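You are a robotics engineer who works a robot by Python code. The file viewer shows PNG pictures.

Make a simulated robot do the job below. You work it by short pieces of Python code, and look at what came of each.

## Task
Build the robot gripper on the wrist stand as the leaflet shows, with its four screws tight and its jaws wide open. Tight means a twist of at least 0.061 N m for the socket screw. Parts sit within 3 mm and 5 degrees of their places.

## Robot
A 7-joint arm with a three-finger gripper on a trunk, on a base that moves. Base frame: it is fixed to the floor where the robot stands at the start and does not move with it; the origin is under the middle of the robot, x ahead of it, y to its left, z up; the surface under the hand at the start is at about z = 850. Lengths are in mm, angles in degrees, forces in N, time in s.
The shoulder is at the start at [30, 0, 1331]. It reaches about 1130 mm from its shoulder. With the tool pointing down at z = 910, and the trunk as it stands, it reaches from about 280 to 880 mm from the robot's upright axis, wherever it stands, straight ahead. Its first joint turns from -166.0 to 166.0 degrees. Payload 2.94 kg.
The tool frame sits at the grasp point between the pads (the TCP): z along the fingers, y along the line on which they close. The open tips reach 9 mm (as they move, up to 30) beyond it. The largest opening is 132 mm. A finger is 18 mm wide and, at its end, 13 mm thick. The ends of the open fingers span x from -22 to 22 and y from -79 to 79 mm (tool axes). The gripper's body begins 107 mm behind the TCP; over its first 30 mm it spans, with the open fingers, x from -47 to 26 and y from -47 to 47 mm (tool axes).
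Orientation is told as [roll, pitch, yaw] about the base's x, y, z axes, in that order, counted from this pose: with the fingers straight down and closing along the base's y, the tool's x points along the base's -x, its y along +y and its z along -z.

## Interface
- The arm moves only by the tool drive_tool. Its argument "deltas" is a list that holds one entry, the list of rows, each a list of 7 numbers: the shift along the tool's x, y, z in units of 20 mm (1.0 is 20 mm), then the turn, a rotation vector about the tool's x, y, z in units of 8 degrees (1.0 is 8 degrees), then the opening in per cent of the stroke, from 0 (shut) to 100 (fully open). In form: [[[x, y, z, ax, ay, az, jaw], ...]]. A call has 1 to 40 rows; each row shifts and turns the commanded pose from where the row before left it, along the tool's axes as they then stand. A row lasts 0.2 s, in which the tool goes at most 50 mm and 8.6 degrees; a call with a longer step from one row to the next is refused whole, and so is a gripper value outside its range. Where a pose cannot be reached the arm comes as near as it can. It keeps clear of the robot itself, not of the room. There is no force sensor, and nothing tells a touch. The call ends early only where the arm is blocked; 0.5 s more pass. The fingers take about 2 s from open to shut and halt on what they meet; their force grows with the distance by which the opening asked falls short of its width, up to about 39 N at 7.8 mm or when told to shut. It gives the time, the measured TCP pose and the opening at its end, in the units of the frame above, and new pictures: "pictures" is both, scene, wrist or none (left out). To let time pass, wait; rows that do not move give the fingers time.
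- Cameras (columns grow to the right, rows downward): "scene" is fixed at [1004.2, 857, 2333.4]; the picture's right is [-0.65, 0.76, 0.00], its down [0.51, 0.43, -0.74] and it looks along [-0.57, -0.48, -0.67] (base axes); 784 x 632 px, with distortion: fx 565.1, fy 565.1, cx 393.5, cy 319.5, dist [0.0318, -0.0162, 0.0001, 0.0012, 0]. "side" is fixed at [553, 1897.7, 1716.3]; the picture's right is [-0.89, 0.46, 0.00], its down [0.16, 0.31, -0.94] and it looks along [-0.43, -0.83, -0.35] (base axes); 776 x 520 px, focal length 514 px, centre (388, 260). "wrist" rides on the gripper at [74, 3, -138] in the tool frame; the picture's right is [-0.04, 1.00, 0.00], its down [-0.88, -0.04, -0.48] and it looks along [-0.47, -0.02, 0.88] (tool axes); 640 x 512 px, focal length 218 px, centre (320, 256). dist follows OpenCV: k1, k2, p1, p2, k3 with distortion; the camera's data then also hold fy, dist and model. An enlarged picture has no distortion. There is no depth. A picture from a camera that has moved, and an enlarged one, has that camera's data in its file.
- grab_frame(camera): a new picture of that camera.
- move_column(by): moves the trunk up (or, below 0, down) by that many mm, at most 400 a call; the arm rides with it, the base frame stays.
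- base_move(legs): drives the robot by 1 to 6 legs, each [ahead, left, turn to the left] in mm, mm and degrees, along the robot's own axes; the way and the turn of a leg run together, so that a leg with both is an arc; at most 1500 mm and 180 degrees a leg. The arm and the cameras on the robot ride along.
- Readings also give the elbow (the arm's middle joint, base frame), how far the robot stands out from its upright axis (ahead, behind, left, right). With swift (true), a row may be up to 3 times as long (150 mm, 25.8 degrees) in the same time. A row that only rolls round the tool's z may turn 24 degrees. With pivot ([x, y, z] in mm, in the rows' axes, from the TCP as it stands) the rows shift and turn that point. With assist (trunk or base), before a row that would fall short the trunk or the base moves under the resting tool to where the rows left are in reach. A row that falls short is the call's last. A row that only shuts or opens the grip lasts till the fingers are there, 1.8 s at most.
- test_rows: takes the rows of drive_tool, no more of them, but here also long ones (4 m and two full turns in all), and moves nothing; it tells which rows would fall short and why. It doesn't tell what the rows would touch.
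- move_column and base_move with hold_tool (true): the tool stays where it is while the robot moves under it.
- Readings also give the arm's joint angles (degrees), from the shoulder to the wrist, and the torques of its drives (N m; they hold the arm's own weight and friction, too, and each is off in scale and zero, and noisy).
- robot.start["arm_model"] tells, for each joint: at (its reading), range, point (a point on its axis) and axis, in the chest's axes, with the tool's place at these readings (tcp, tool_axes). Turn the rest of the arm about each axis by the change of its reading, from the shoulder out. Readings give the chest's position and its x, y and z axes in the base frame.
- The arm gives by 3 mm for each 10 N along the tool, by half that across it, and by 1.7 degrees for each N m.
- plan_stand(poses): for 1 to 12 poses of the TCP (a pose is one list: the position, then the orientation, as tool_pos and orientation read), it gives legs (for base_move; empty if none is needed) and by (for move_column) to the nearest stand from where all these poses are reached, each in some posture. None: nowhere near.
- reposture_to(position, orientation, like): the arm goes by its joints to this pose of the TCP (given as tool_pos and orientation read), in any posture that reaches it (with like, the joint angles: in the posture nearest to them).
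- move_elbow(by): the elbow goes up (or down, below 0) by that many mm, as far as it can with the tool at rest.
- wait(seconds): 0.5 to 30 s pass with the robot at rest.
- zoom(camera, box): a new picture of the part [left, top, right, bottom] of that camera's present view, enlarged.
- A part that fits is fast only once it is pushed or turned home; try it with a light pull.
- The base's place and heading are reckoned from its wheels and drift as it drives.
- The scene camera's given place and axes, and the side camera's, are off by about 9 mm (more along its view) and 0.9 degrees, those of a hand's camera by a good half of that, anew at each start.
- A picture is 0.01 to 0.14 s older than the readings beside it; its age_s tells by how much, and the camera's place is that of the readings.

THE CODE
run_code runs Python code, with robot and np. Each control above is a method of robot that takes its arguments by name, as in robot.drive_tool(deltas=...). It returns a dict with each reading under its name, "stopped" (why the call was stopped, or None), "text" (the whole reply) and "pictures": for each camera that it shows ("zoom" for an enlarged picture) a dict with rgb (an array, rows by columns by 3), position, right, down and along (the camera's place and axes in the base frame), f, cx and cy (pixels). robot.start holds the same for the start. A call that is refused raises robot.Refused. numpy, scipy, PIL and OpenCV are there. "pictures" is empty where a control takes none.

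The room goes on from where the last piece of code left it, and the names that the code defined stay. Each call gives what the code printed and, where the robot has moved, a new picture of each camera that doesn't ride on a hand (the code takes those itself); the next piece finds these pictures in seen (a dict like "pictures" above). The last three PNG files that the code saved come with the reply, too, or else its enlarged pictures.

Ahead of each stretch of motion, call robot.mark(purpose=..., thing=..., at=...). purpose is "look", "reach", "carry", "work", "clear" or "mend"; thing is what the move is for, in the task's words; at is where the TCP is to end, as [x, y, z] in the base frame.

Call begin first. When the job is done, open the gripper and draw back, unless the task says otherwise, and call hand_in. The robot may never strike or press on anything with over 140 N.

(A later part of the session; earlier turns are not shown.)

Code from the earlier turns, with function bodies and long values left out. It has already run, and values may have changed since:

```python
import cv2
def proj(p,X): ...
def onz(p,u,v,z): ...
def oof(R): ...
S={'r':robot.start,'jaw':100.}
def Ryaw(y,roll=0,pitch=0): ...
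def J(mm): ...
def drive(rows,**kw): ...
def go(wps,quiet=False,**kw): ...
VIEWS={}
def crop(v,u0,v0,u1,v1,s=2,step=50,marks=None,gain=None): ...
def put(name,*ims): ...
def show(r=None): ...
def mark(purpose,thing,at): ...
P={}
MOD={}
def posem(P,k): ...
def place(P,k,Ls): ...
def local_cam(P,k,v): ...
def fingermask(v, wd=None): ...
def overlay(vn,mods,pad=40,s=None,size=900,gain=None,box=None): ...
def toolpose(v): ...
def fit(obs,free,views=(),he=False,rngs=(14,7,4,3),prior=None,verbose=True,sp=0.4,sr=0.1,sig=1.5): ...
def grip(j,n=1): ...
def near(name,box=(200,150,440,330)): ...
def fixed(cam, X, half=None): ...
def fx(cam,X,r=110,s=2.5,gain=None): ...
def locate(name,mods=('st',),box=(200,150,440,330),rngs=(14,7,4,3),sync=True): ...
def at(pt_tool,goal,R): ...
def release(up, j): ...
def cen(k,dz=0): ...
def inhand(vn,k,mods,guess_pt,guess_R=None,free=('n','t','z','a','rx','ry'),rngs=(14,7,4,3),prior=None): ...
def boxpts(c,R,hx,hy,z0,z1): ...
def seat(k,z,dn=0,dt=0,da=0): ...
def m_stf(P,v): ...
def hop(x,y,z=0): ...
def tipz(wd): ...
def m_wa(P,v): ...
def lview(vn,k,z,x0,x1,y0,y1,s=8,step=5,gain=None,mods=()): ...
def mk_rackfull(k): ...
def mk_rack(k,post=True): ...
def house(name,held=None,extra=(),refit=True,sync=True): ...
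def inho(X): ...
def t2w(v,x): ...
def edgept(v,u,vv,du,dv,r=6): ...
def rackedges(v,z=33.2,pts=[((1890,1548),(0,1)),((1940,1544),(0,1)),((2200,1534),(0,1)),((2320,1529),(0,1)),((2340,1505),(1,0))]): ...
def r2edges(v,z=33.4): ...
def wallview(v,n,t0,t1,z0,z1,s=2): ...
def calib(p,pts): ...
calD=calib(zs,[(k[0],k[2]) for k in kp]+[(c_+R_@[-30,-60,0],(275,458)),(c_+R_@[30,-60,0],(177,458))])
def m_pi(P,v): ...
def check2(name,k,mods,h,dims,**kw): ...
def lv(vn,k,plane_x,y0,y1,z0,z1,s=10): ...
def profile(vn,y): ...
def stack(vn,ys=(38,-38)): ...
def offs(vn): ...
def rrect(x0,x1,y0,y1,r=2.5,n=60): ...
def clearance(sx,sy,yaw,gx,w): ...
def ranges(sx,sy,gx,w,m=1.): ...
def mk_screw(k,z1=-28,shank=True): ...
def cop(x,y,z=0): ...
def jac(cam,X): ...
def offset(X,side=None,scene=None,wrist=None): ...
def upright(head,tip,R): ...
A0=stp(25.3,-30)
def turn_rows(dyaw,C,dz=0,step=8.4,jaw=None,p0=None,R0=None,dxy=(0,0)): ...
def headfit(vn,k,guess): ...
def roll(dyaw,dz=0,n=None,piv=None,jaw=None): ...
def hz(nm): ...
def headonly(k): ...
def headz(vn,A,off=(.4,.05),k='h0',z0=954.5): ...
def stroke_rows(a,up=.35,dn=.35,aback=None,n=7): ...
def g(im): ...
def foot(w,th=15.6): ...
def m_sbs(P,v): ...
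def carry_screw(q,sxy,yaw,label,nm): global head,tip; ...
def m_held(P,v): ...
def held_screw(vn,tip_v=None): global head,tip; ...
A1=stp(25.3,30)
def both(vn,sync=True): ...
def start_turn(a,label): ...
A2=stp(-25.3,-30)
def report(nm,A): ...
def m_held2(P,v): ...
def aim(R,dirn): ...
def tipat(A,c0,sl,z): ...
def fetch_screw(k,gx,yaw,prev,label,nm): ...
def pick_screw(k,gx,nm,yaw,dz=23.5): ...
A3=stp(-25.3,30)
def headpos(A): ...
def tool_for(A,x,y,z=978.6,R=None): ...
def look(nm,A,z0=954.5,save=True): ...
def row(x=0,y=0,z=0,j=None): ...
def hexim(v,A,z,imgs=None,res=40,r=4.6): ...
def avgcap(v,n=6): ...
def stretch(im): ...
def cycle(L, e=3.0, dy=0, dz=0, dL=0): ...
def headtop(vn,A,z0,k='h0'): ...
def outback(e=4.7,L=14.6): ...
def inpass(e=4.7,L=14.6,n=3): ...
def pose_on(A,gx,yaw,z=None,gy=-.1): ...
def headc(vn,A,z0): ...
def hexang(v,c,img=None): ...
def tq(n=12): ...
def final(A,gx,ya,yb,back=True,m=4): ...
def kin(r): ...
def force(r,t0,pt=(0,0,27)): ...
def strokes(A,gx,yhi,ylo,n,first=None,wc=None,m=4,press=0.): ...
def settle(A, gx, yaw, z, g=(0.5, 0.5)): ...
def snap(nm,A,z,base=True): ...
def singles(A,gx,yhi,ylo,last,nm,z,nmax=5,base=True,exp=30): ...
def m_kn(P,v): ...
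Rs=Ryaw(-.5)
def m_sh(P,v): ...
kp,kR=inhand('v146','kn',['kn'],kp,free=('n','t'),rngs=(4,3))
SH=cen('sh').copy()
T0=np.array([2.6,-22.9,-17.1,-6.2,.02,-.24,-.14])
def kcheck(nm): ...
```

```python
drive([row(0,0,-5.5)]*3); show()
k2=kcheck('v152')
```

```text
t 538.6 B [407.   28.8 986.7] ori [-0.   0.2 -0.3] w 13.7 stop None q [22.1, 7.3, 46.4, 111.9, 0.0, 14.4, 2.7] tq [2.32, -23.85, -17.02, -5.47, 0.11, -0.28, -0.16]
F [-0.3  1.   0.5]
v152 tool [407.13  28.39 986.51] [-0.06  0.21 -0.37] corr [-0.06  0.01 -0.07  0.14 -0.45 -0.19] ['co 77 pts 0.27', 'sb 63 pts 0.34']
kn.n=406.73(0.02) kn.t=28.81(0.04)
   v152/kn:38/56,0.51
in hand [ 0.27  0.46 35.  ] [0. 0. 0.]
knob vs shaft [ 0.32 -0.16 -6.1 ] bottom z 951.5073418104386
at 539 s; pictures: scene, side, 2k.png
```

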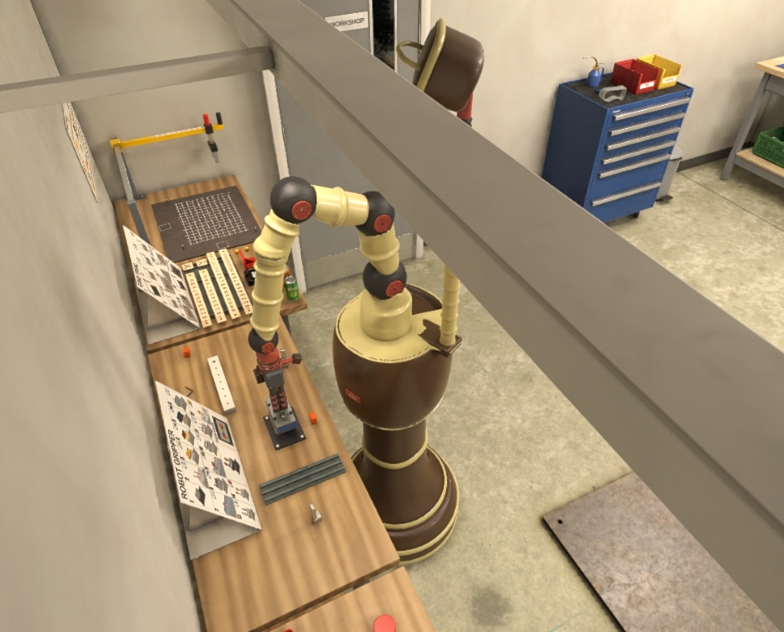

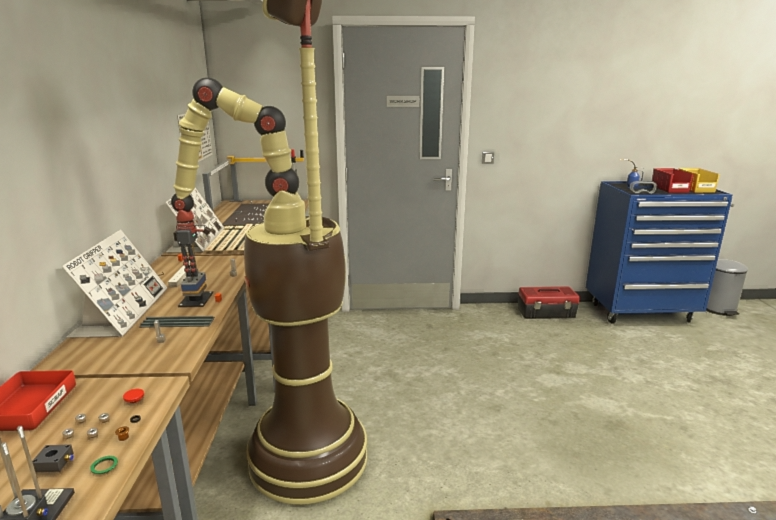

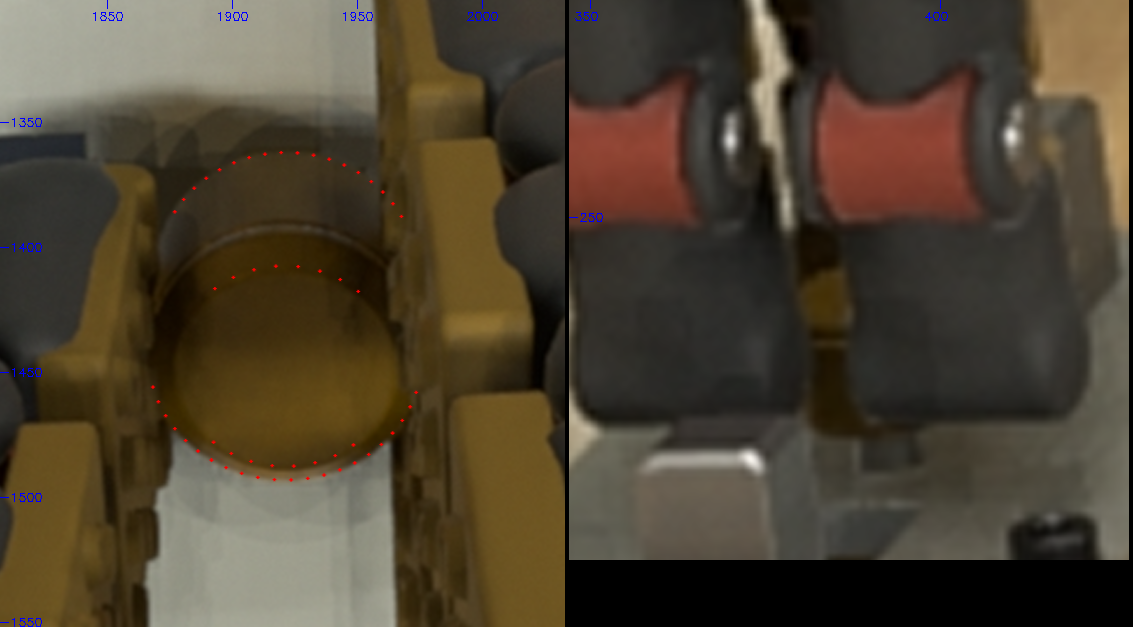

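```python
drive([row(0,0,2.5),row(0,0,2.2)]); print('F',force(S['r'],T0,kp)[0].round(1))
mark('clear','gold knob',S['p']+[0,0,30])
release(.8,J(21))
v=locate('v153',('co','sb'),box=(170,110,470,330)); v['mask']*=0; v['gmin']=3
P.update({'kn.n':SH[0],'kn.t':SH[1],'kn.z':948.,'kn.rx':0,'kn.ry':0})
fit([('v153','kn')],['kn.n','kn.t'],sig=.7,rngs=(8,4,3))
put('a.png',overlay('v153',['kn'],pad=60,s=2.5),fx('side',SH+[0,0,0],40,7))
F1=np.array([316.5,-232,880.])
for n_,v in VIEWS.items():
    try:
        ok=True
        for X in (F1+[0,0,-30],F1+[0,0,45]):
            u,w=proj(v,X); H,W=v['rgb'].shape[:2]
            ok&=bool(60<u<W-60 and 60<w<H-60 and v['rgb'][int(w),int(u)].sum()>0 and (X-v['position'])@v['along']>0)
        if ok: print(n_,round(u),round(w),round(np.linalg.norm(F1-v['position'])),end=' | ')
    except Exception as e: pass
```

```text
F [-0.4  0.3 -0.5]
t 540.7 B [405.2  27.3 981.9] ori [-0.   0.2 -0.3] w 21.3 stop None q [22.1, 7.6, 46.6, 111.8, 0.0, 14.0, 2.7] tq [2.64, -23.28, -16.86, -5.83, -0.01, -0.15, -0.13]
v153 tool [405.67  28.26 983.23] [-0.1  -0.29 -0.41] corr [-0.1  -0.49 -0.11  0.49  1.01  1.33] ['co 53 pts 0.29', 'sb 62 pts 0.11']
kn.n=405.92(0.03) kn.t=29.02(0.03)
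   v153/kn:45/56,0.62
v0 2508 1617 463 | v24 1242 1466 257 | v40 1160 1193 218 | v82 951 2036 385 |
at 541 s; pictures: scene, side, a.png
```

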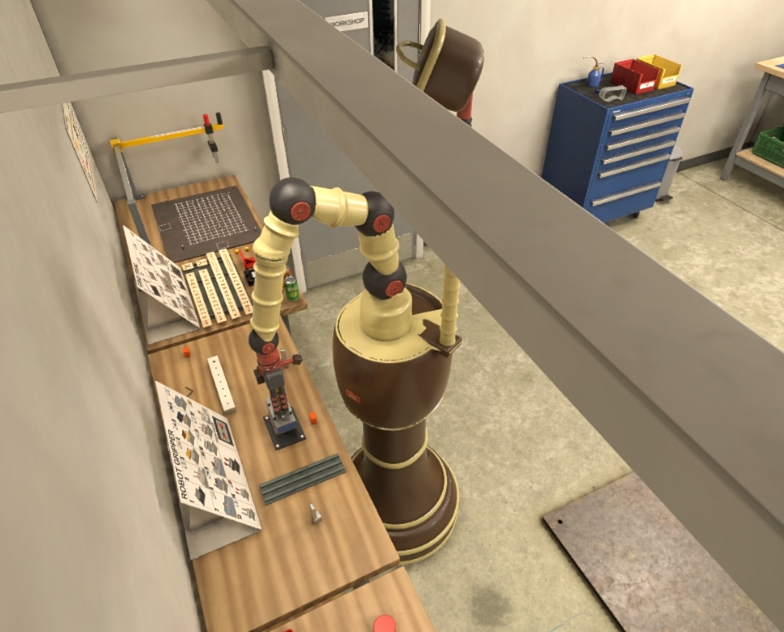

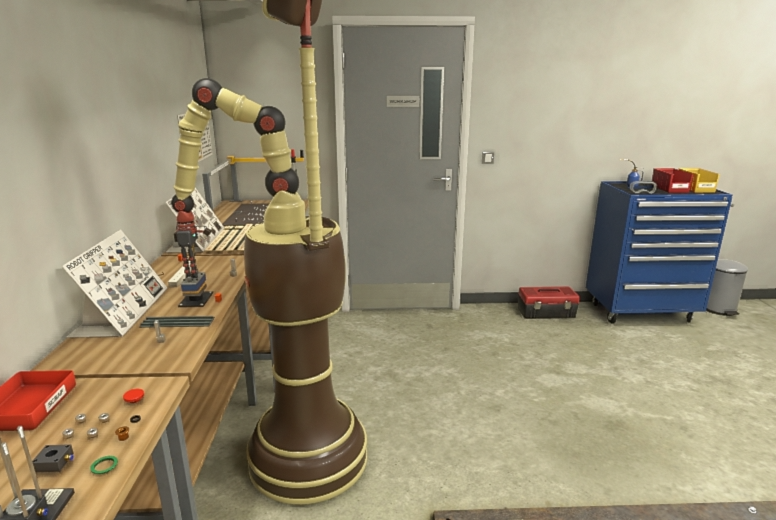

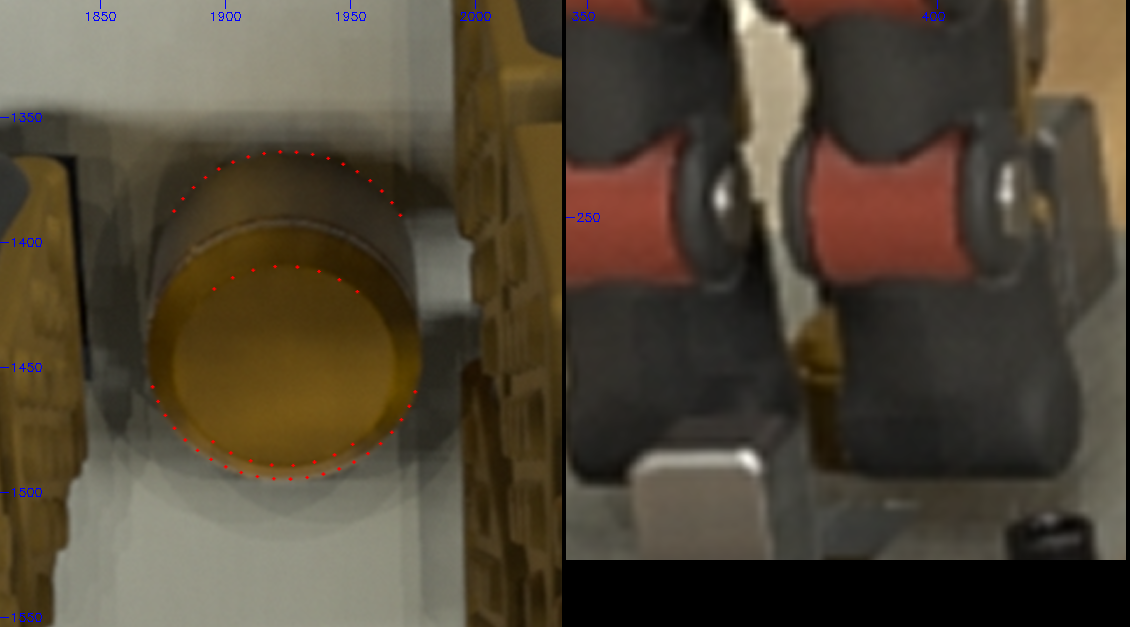

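```python
pa=S['p'].copy()
go([(pa+[0,0,38],Rs)],v=18)
v=locate('v154',('co','sb'),box=(170,110,470,330)); v['mask']*=0; v['gmin']=3
def sideavg(X,r,s,n=5,gain=.8): return np.mean([fx('side',X,r,s,gain=gain).astype(float) for i in range(n)],0).astype(np.uint8)
fit([('v154','kn')],['kn.n','kn.t'],sig=.7,rngs=(8,4,3))
put('a.png',overlay('v154',['kn'],pad=50,s=3),sideavg(SH+[0,0,0],40,9))
```

```text
t 542.1 B [ 406.5   27.4 1021.1] ori [ 0.   0.1 -0.3] w 21.3 stop None q [22.1, 3.3, 43.8, 114.2, -0.1, 18.6, 2.7] tq [2.8, -21.98, -17.16, -6.8, 0.03, -0.1, -0.13]
  err [ 0.86 -0.83 -0.13] rows 5
v154 tool [ 407.17   28.31 1021.19] [-0.04  0.21 -0.36] corr [-0.04  0.11 -0.06  0.63  0.89  0.09] ['co 98 pts 0.27', 'sb 61 pts 0.30']
kn.n=406.82(0.02) kn.t=28.90(0.03)
   v154/kn:52/56,0.18
at 542 s; pictures: scene, side, a.png
```

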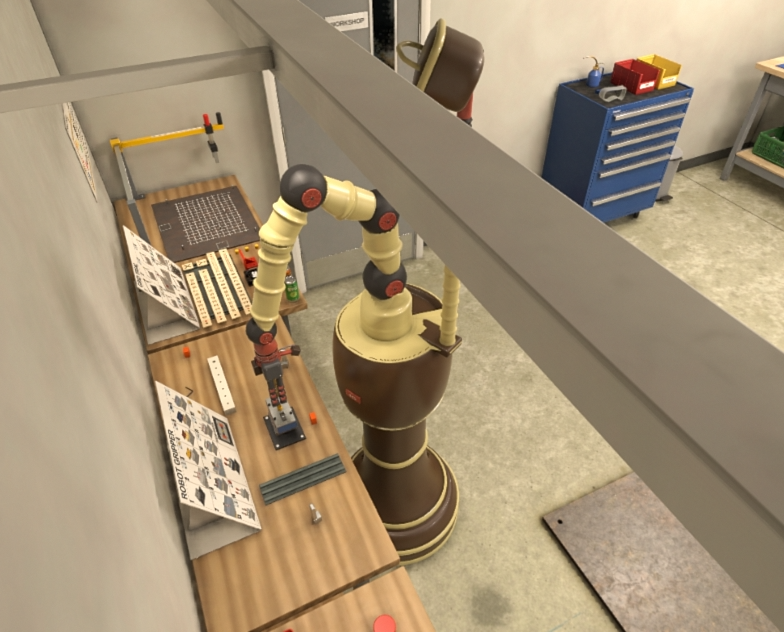

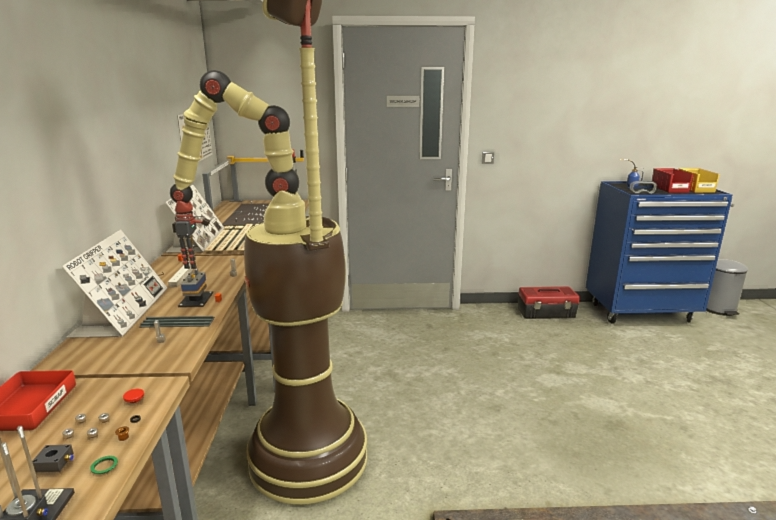

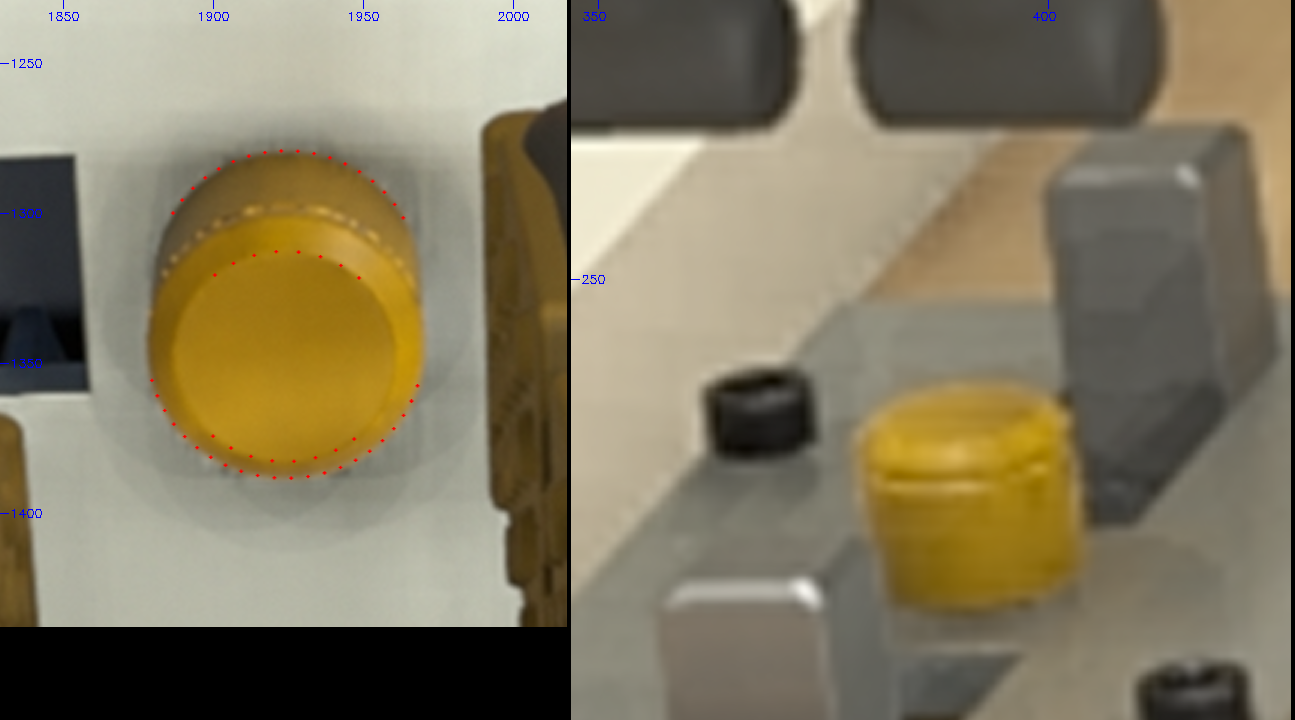

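```python
z=calD(fixed('side',SH)); acc=np.mean([fixed('side',SH)['rgb'].astype(float) for i in range(6)],0); z['rgb']=acc.astype(np.uint8)
def ring(c,r,n=24): a=np.linspace(0,2*np.pi,n,endpoint=False); return np.array(c)+np.c_[r*np.cos(a),r*np.sin(a),0*a]
zc=946.65
mk=np.vstack([proj(z,ring([A[0],A[1],zc+h],4,12)) for A in (A0,A1,A2,A3) for h in (0,5)]+[proj(z,ring([406.6,28.95,948.],7.4)),proj(z,ring([406.6,28.95,960.8],5.9))])
u,w=proj(z,SH+[0,0,-5]); im=crop(z,u-62,w-30,u+62,w+35,12,step=20,gain=.8)
for m in mk: cv2.circle(im,(int((m[0]-int(u-62))*12),int((m[1]-int(w-30))*12)),2,(255,0,0),-1)
put('a.png',im)
```

```text
at 542 s; pictures: a.png
```

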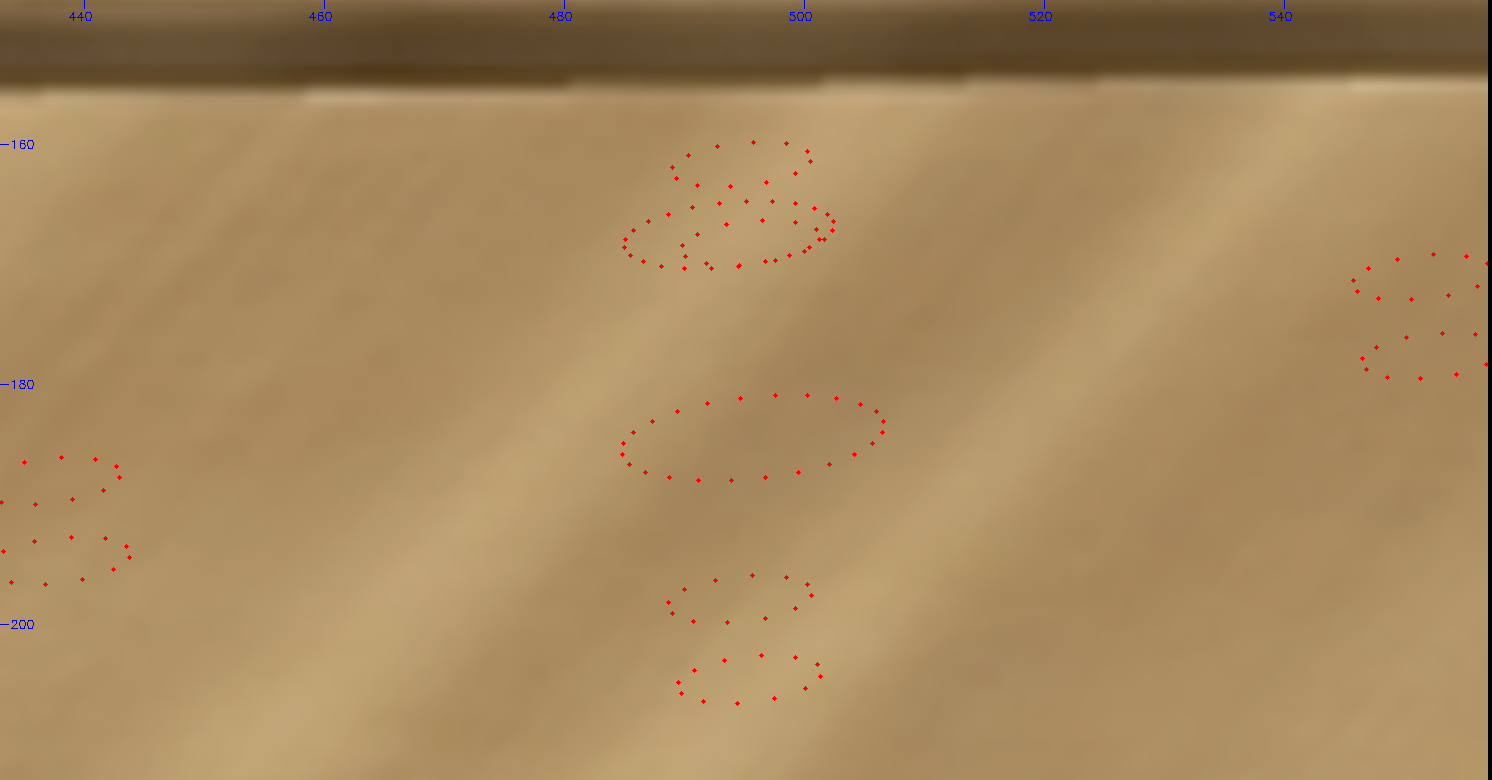

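```python
z=fixed('side',SH); z['rgb']=acc.astype(np.uint8)
mk=np.vstack([proj(z,ring([A[0],A[1],zc+h],4,12)) for A in (A0,A1,A2,A3) for h in (0,5)]+[proj(z,ring([406.6,28.95,948.],7.4)),proj(z,ring([406.6,28.95,960.8],5.9))])
u,w=proj(z,SH+[0,0,-5]); im=crop(z,u-66,w-25,u+66,w+40,11,step=20,gain=.8)
for m in mk: cv2.circle(im,(int((m[0]-int(u-66))*11),int((m[1]-int(w-25))*11)),2,(255,0,0),-1)
put('b.png',im)
```

```text
at 542 s; pictures: b.png
```

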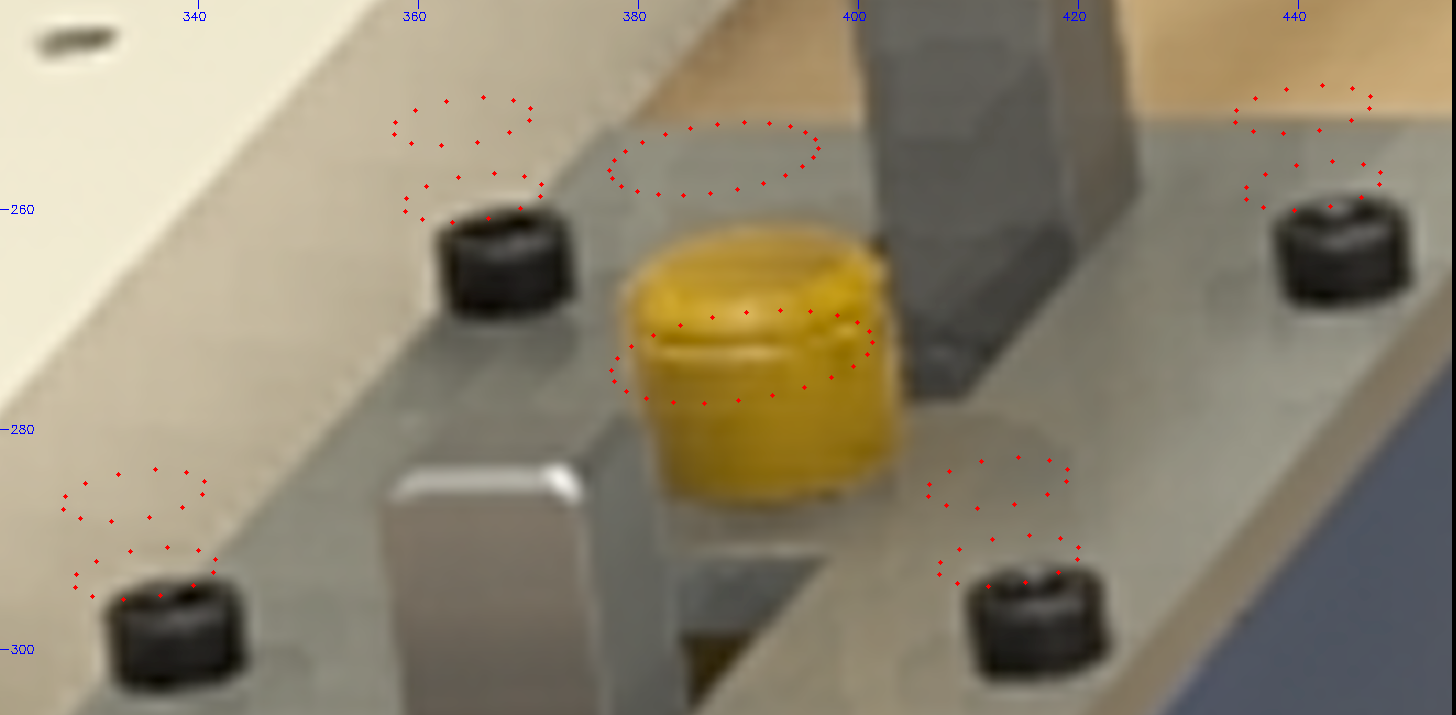

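```python
F2=np.array([420,370,880.])
c=[]
for n_,v in VIEWS.items():
    try:
        ok=True
        for X in (F2+[0,0,-30],F2+[0,0,45]):
            u,w=proj(v,X); H,W=v['rgb'].shape[:2]
            ok&=bool(60<u<W-60 and 60<w<H-60 and v['rgb'][int(w),int(u)].sum()>0 and (X-v['position'])@v['along']>0)
        if ok: print(n_,round(u),round(w),round(np.linalg.norm(F2-v['position'])),end=' | '); c.append((np.linalg.norm(F2-v['position']),n_))
    except Exception as e: pass
ims=[]
for d,n_ in sorted(c)[:3]:
    v=VIEWS[n_]; u,w=proj(v,F2); r=int(1306*60/d)+30; ims.append(crop(v,u-r,w-r,u+r,w+r,280/r,step=100))
put('a.png',*ims)
put('b.png',fx('scene',F2,60,5),fx('side',F2,70,4.3),fx('scene',F1,60,5))
ims=[]
for n_ in ('v24','v40','v82'):
    v=VIEWS[n_]; d=np.linalg.norm(F1-v['position']); u,w=proj(v,F1); r=int(1306*50/d)+30; ims.append(crop(v,u-r,w-r,u+r,w+r,280/r,step=100))
put('c.png',*ims)
```

```text
v0 3603 2273 949 | v47 2985 1661 252 |
at 542 s; pictures: a.png, b.png, c.png
```

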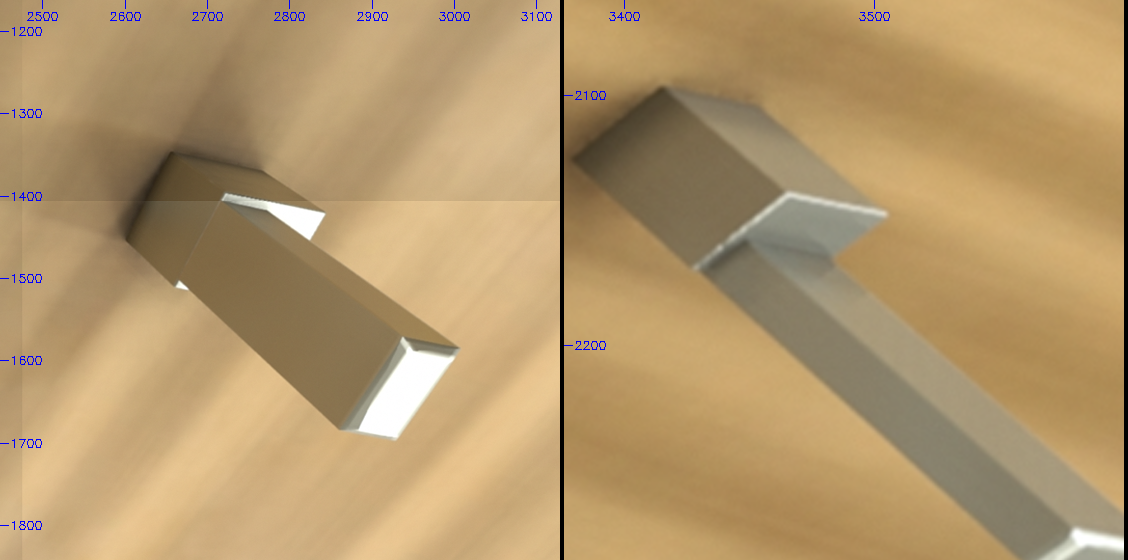

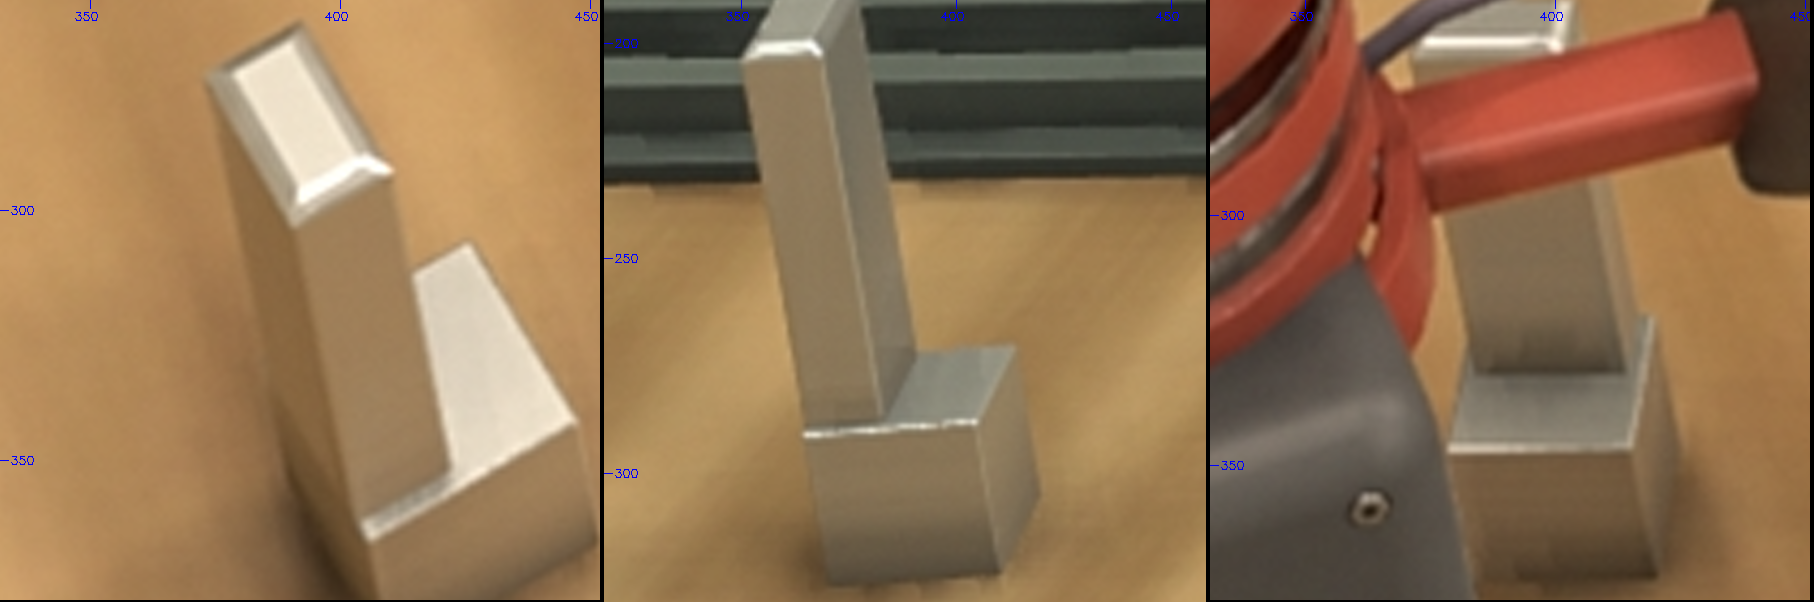

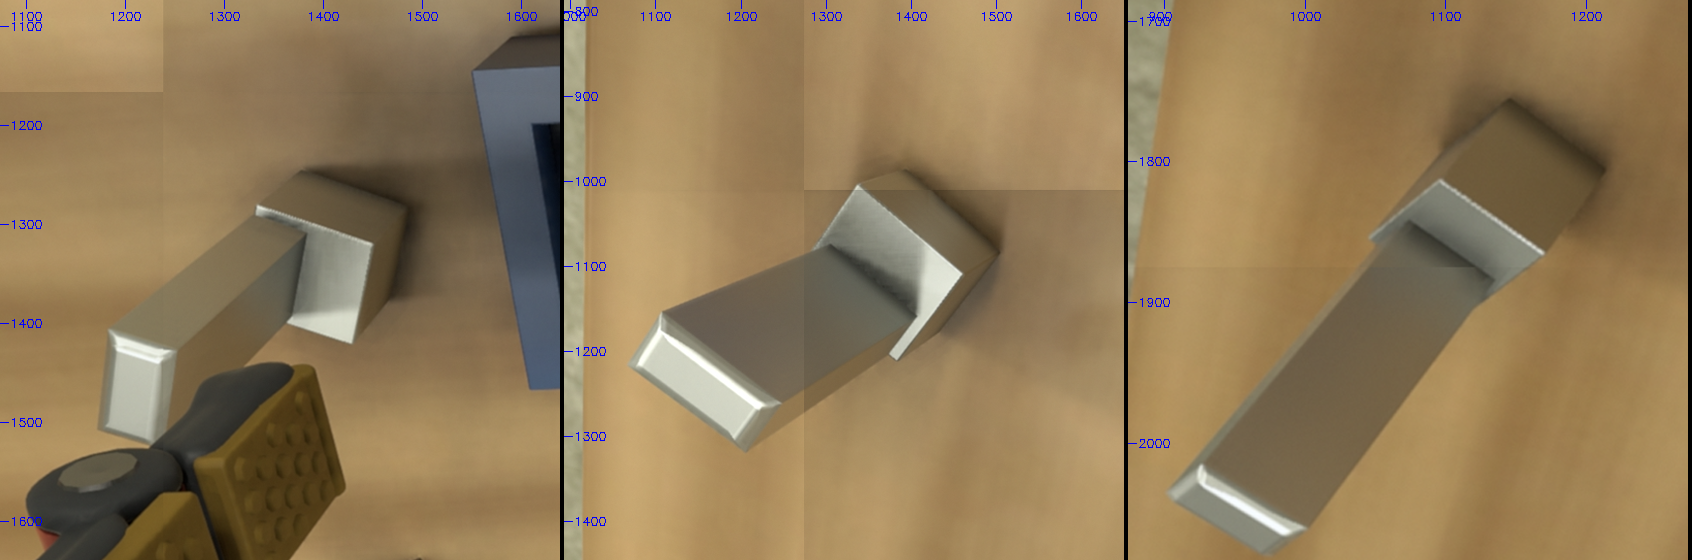

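```python
def box_edges(lo,hi,n=8,skip=()):
    lo=np.array(lo,float);hi=np.array(hi,float);E=[]
    for ax in range(3):
        o=[i for i in range(3) if i!=ax]
        for a in (0,1):
            for b in (0,1):
                if (ax,a,b) in skip: continue
                p=lo.copy(); p[o[0]]=(lo,hi)[a][o[0]]; p[o[1]]=(lo,hi)[b][o[1]]; q=p.copy(); q[ax]=hi[ax]
                s=np.linspace(.12,.88,n)[:,None]; E.append(p+(q-p)*s)
    return E
def hidden(X,cam,boxes,eps=.25):
    h=np.zeros(len(X),bool); d=cam-X
    for lo,hi in boxes:
        lo=np.array(lo)+eps; hi=np.array(hi)-eps
        with np.errstate(divide='ignore',invalid='ignore'):
            t0=(lo-X)/d; t1=(hi-X)/d
        tn=np.minimum(t0,t1).max(1); tf=np.maximum(t0,t1).min(1); h|=(tn<tf)&(tf>0)&(tn<1)
    return h
VIS={}
def mk_boxes(k,geom):
    def m(P,v):
        boxes,E=geom(P); key=(k,id(v))
        if key not in VIS or VIS.get('redo'):
            cam=local_cam(P,k,v); VIS[key]=[i for i,e in enumerate(E) if True],[~hidden(e,cam,boxes) for e in E]
        ok=VIS[key][1]
        return place(P,k,[e[o] for e,o in zip(E,ok) if o.sum()>=3])
    return m
def g_fi(P):
    L,W,H,T,B,Z,e=[P['fi.'+a] for a in ('L','W','H','T','B','Z','e')]
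    b1=([-L/2,-W/2,0],[L/2,W/2,H]); b2=([L/2-e-T,-B/2,H-1],[L/2-e,B/2,Z])
    E=box_edges(*b1,skip=((1,1,1),))+box_edges([b2[0][0],-B/2,H],b2[1],skip=((0,0,0),(0,1,0),(1,0,0),(1,1,0)))
    return [b1,b2],E
for k in ('f1','f2'): MOD[k]=mk_boxes(k,g_fi)
P.update({'fi.L':21.,'fi.W':21.,'fi.H':22.,'fi.T':10.,'fi.B':18.,'fi.Z':74.,'fi.e':0.})
P.update({'f1.n':319.5,'f1.t':-232.1,'f1.z':848.,'f1.a':-115.,'f1.rx':0,'f1.ry':0})
v=VIEWS['v47']; c1,c2,c3=[onz(v,*q,870.) for q in ((2720,1396),(2843,1420),(2661,1510))]; print(c1,c2,c3)
cc=(c2+c3)/2; P.update({'f2.n':cc[0],'f2.t':cc[1],'f2.z':848.,'f2.a':np.degrees(np.arctan2(*(c1-c2)[1::-1])),'f2.rx':0,'f2.ry':0}); print(cc,P['f2.a'])
for vn in ('v24','v40','v82','v47'): VIEWS[vn]['mask']*=0; VIEWS[vn]['gmin']=4
fit([('v24','f1'),('v40','f1'),('v82','f1'),('v47','f2')],['f1.n','f1.t','f1.a','f2.n','f2.t','f2.a']+['fi.'+a for a in 'LWHTBZ'],views=['v24','v40','v82'],rngs=(14,8,4,3),sp=1,sr=.15,sig=.8)
put('a.png',overlay('v24',['f1'],pad=15,size=520),overlay('v40',['f1'],pad=15,size=520),overlay('v47',['f2'],pad=15,size=520))
```

```text
[433.87 359.51 870.  ] [412.44 356.78 870.  ] [431.   380.57 870.  ]
[421.72 368.67 870.  ] 7.269295158877216
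f1.n=320.78(0.62) f1.t=-232.29(0.65) f1.a=-114.68(0.15) f2.n=422.27(0.08) f2.t=368.61(0.03) f2.a=6.76(0.18) fi.L=20.65(0.09) fi.W=21.91(0.04) fi.H=22.65(0.09) fi.T=9.00(0.05) fi.B=18.16(0.04) fi.Z=76.48(0.07)
  v24 [0.21 0.01 0.08 0.67 0.82 1.63]
  v40 [-0.15 -0.06 -0.07  2.92 -1.45  0.88]
  v82 [-0.08  0.01 -0.25 -3.39  0.77  0.56]
   v24/f1:69/117,0.43 v40/f1:85/118,0.48 v82/f1:89/120,0.41 v47/f2:76/104,0.25
at 542 s; pictures: a.png
```

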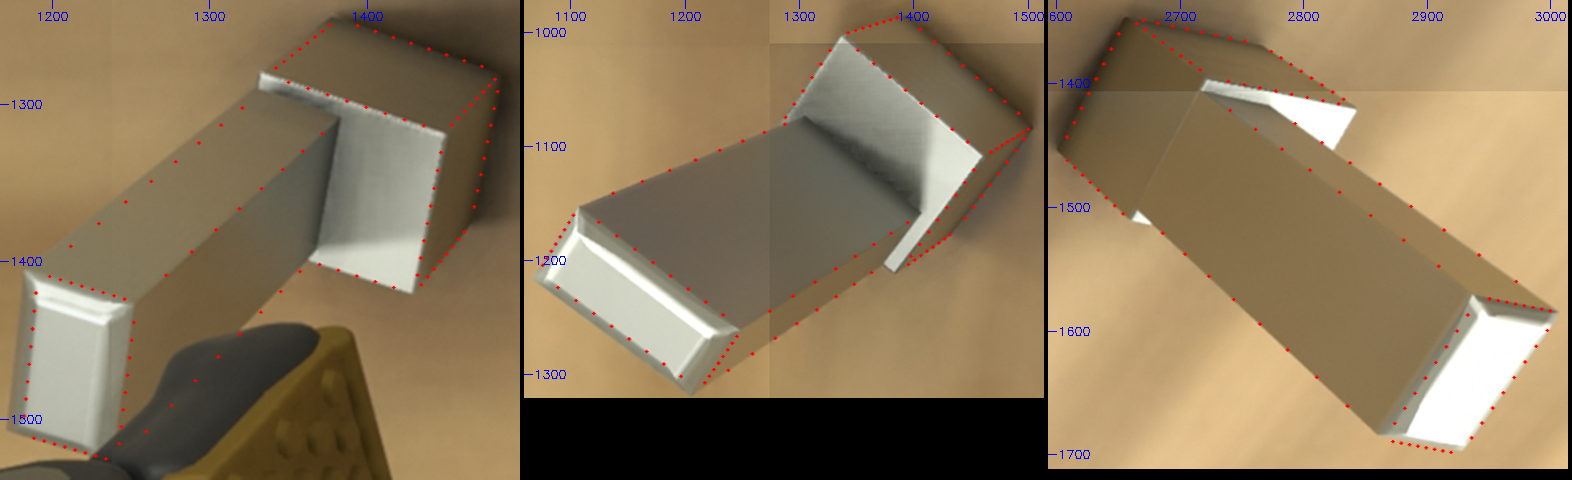

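```python
P.update({'fi.L':21.6,'fi.T':10.,'fi.e':-.5,'fi.Z':75.5,'fi.H':22.3}); VIS.clear()
fit([('v24','f1'),('v40','f1'),('v82','f1'),('v47','f2')],['f1.n','f1.t','f1.a','f2.n','f2.t','f2.a']+['fi.'+a for a in 'LWHTBZe'],views=['v24','v40','v82','v47'],rngs=(8,6,4,3),sp=1,sr=.15,sig=.8)
put('a.png',overlay('v24',['f1'],pad=15,size=520),overlay('v40',['f1'],pad=15,size=520),overlay('v47',['f2'],pad=15,size=520))
```

```text
f1.n=320.48(0.62) f1.t=-231.86(0.69) f1.a=-114.85(0.14) f2.n=421.85(1.09) f2.t=368.79(1.07) f2.a=6.11(0.26) fi.L=21.28(0.10) fi.W=21.87(0.06) fi.H=22.44(0.10) fi.T=9.98(0.05) fi.B=17.92(0.05) fi.Z=76.25(0.17) fi.e=-0.33(0.09)
  v24 [ 0.1   0.06  0.18  0.91  1.12 -0.22]
  v40 [-0.01 -0.11 -0.09  2.87 -0.84  1.36]
  v82 [-0.07  0.02 -0.34 -3.61 -0.17 -0.94]
  v47 [-0.01 -0.08  0.    0.02  0.08  0.71]
   v24/f1:90/117,0.30 v40/f1:78/118,0.38 v82/f1:93/120,0.13 v47/f2:85/104,0.26
at 542 s; pictures: a.png
```

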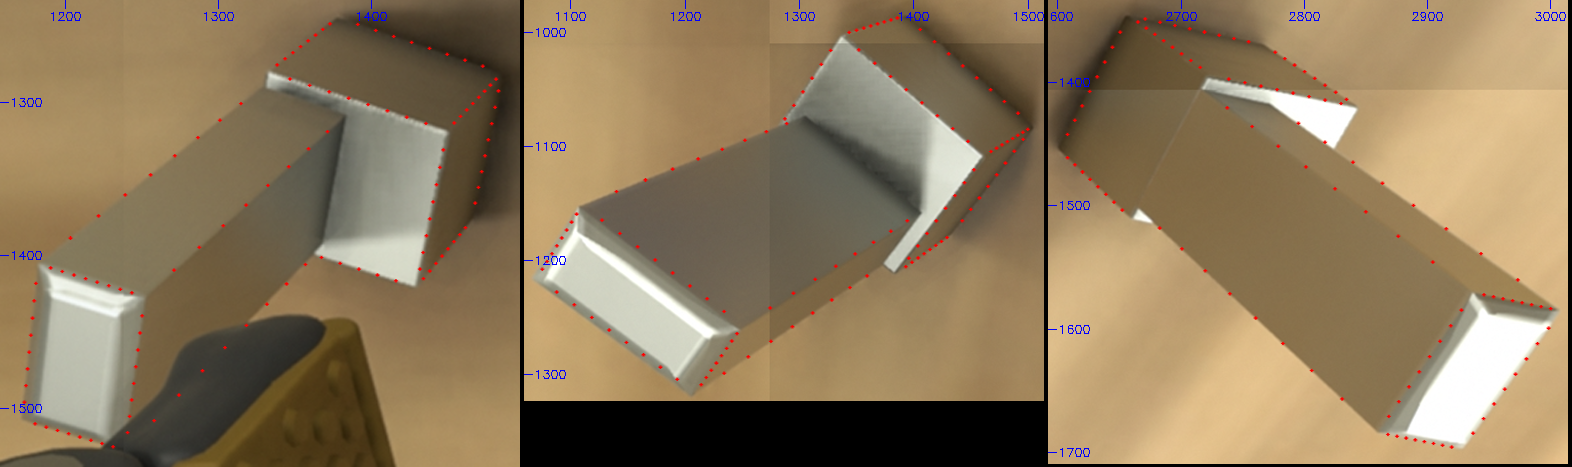

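```python
def g_po(P):
    w=P['po.w']; b=([-w,-w,-P['po.h']],[w,w,0])
    return [b],box_edges(*b,skip=((0,0,0),(0,1,0),(1,0,0),(1,1,0)))
for k,y in (('pL',41.7),('pR',-41.5)):
    MOD[k]=mk_boxes(k,g_po); c=cop(0,y); P.update({k+'.n':c[0],k+'.t':c[1],k+'.z':964.8,k+'.a':-.7,k+'.rx':0,k+'.ry':0})
P.update({'po.w':6.,'po.h':17.})
vs=['v146','v154','v133','v126']
for vn in vs: fingermask(VIEWS[vn]); VIEWS[vn]['gmin']=4
fit([(vn,k) for vn in vs for k in ('pL','pR')],['pL.n','pL.t','pL.z','pL.a','pR.n','pR.t','pR.z','pR.a','po.w'],rngs=(10,6,4,3),sig=.8)
print(cen('pL')-cop(0,0),cen('pR')-cop(0,0))
put('a.png',*[overlay(vn,[k],pad=15,size=400) for vn,k in (('v154','pL'),('v154','pR'),('v133','pL'),('v126','pR'))])
```

```text
pL.n=407.38(0.02) pL.t=70.52(0.02) pL.z=964.61(0.07) pL.a=-1.09(0.17) pR.n=405.11(0.02) pR.t=-12.43(0.02) pR.z=964.87(0.07) pR.a=-1.01(0.14) po.w=5.97(0.01)
   v146/pL:16/56,0.32 v146/pR:43/56,0.17 v154/pL:9/56,0.33 v154/pR:52/56,0.46 v133/pL:46/55,0.24 v133/pR:54/56,0.24 v126/pL:46/56,0.14 v126/pR:50/56,0.54
[ 0.61 41.18 17.97] [ -1.67 -41.77  18.23]
at 542 s; pictures: a.png
```

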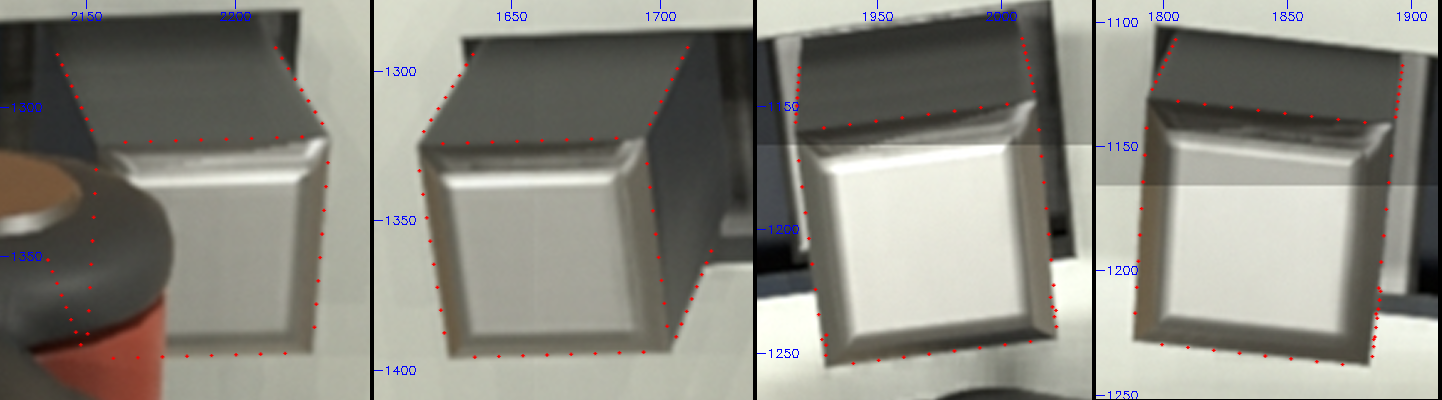

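```python
P.update({'fi.L':21.7,'fi.W':21.9,'fi.e':-.1})
def blade(k,z): R,c=posem(P,k); return c+R@[6.,0,z]
Rf=Ryaw(P['f1.a']+90); b=blade('f1',0); hov=np.array([b[0],b[1],848+122.])
mark('reach','metal finger 1',[b[0],b[1],932])
go([(np.array([b[0]+10,b[1]+40,1003.]),Ryaw(-20),45),(hov+[0,0,8],Rf,28),(hov,Rf,12)],v=45,jaw=J(26))
v=near('v155',(200,140,440,300)); fingermask(v); v['gmin']=4; VIS.clear()
fit([('v155','f1')],['f1.n','f1.t','f1.a'],rngs=(14,8,4,3),sig=.8)
tp,tR=toolpose(v); print(tR.T@(blade('f1',77.8)-tp),P['f1.a']+90-oof(tR)[2])
put('a.png',overlay('v155',['f1'],pad=60,size=750))
```

```text
t 544.5 B [ 317.  -237.3  969.9] ori [ -0.    0.1 -25.2] w 26.1 stop None q [65.3, 10.5, 47.4, 110.0, 0.6, 12.1, -16.4] tq [2.06, -24.53, -16.71, -4.99, 0.08, -0.27, -0.15]
  err [-0.94  0.04 -0.1 ] rows 10
f1.n=318.95(0.04) f1.t=-231.86(0.03) f1.a=-115.18(0.17)
   v155/f1:69/101,0.48
[ 0.48 -0.29 44.1 ] 0.020500665122078487
at 544 s; pictures: scene, side, a.png
```

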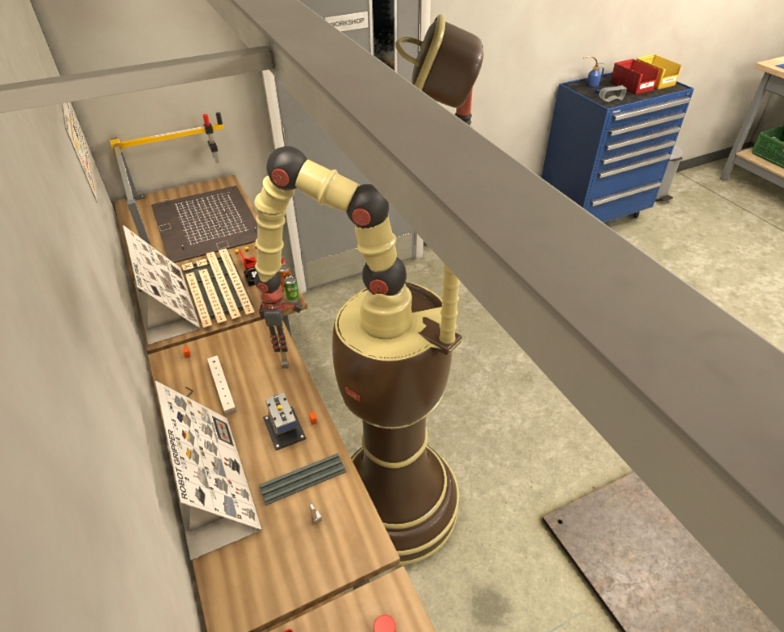

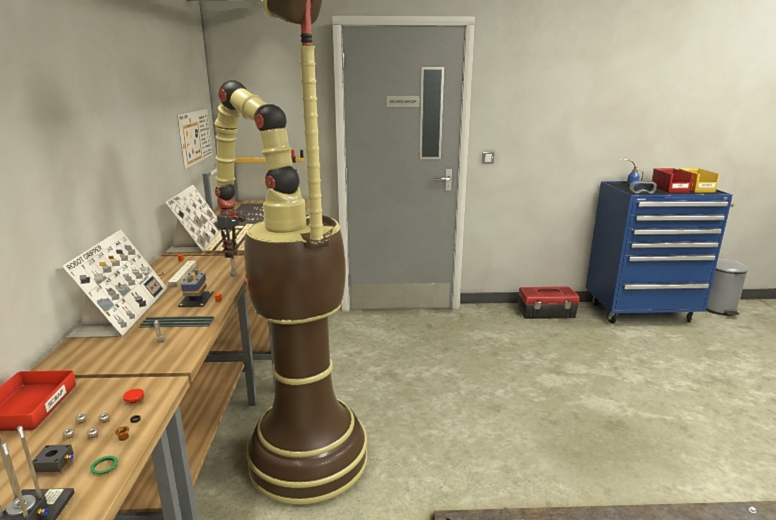

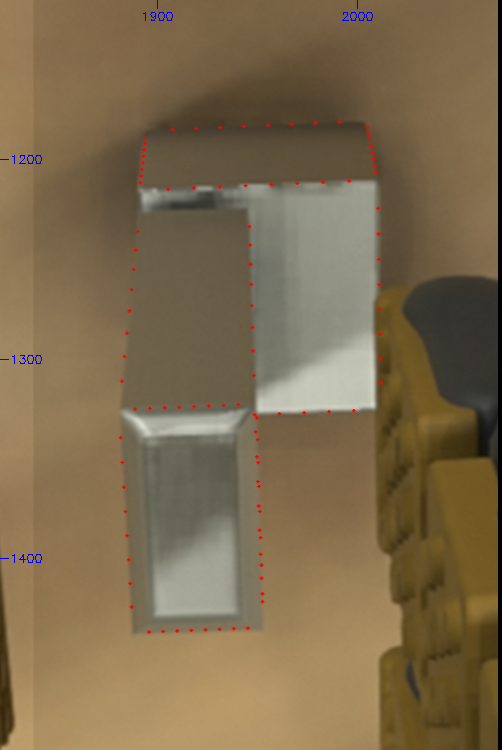

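```python
def pick_finger(k,nm):
    Rf=Ryaw(P[k+'.a']+90*(1 if k=='f1' else -1)); tg=at([0,-.1,7.],blade(k,77.8),Rf)
    go([(tg+[0,0,10],Rf,16),(tg,Rf,8)],v=16,jaw=J(19))
    v=near(nm+'a',(200,140,440,300)); fingermask(v); v['gmin']=4; VIS.clear()
    fit([(nm+'a',k)],[k+'.n',k+'.t',k+'.a'],rngs=(10,6,4,3),sig=.8)
    tp,tR=toolpose(v); q=tR.T@(blade(k,77.8)-tp); print('blade top in tool',q)
    if abs(q[1]+.1)>.9 or abs(q[0])>1.5: drive([row(q[0],q[1]+.1)])
    grip(0)
    v=near(nm+'b',(200,140,440,300)); fingermask(v); v['gmin']=4; VIS.clear()
    tp,tR=toolpose(v); R,c=posem(P,k)
    return inhand(nm+'b',k,[k],tR.T@(c-tp),tR.T@R,free=('n','t','a','rx','ry'),rngs=(8,4,3),prior={'rx':1,'ry':1})
fp,fR=pick_finger('f1','v156')
put('a.png',overlay('v156b',['f1'],pad=60,size=750))
```

```text
t 546.4 B [ 314.5 -236.8  933.3] ori [  0.    0.2 -25.2] w 19.4 stop None q [65.4, 14.8, 49.8, 107.1, 0.5, 8.4, -16.4] tq [2.57, -25.61, -16.19, -4.28, 0.02, -0.26, -0.19]
  err [-1.95  0.44  0.5 ] rows 5
f1.n=317.93(0.04) f1.t=-231.78(0.03) f1.a=-115.27(0.19)
   v156a/f1:54/101,0.47
blade top in tool [-1.01 -0.03  7.5 ]
t 547.6 B [ 314.2 -236.6  931.5] ori [  0.1   0.3 -25.2] w 9.9 stop None q [65.3, 15.0, 49.8, 106.9, 0.2, 8.4, -16.1] tq [2.72, -25.24, -16.81, -4.43, 0.03, -0.19, -0.15]
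f1.n=317.62(0.07) f1.t=-231.61(0.17) f1.a=-113.04(0.78) f1.rx=0.62(0.06) f1.ry=-0.01(0.29)
   v156b/f1:24/101,0.33
in hand [-1.43  5.8  83.5 ] [  0.92  -0.12 -87.84]
at 548 s; pictures: scene, side, a.png
```

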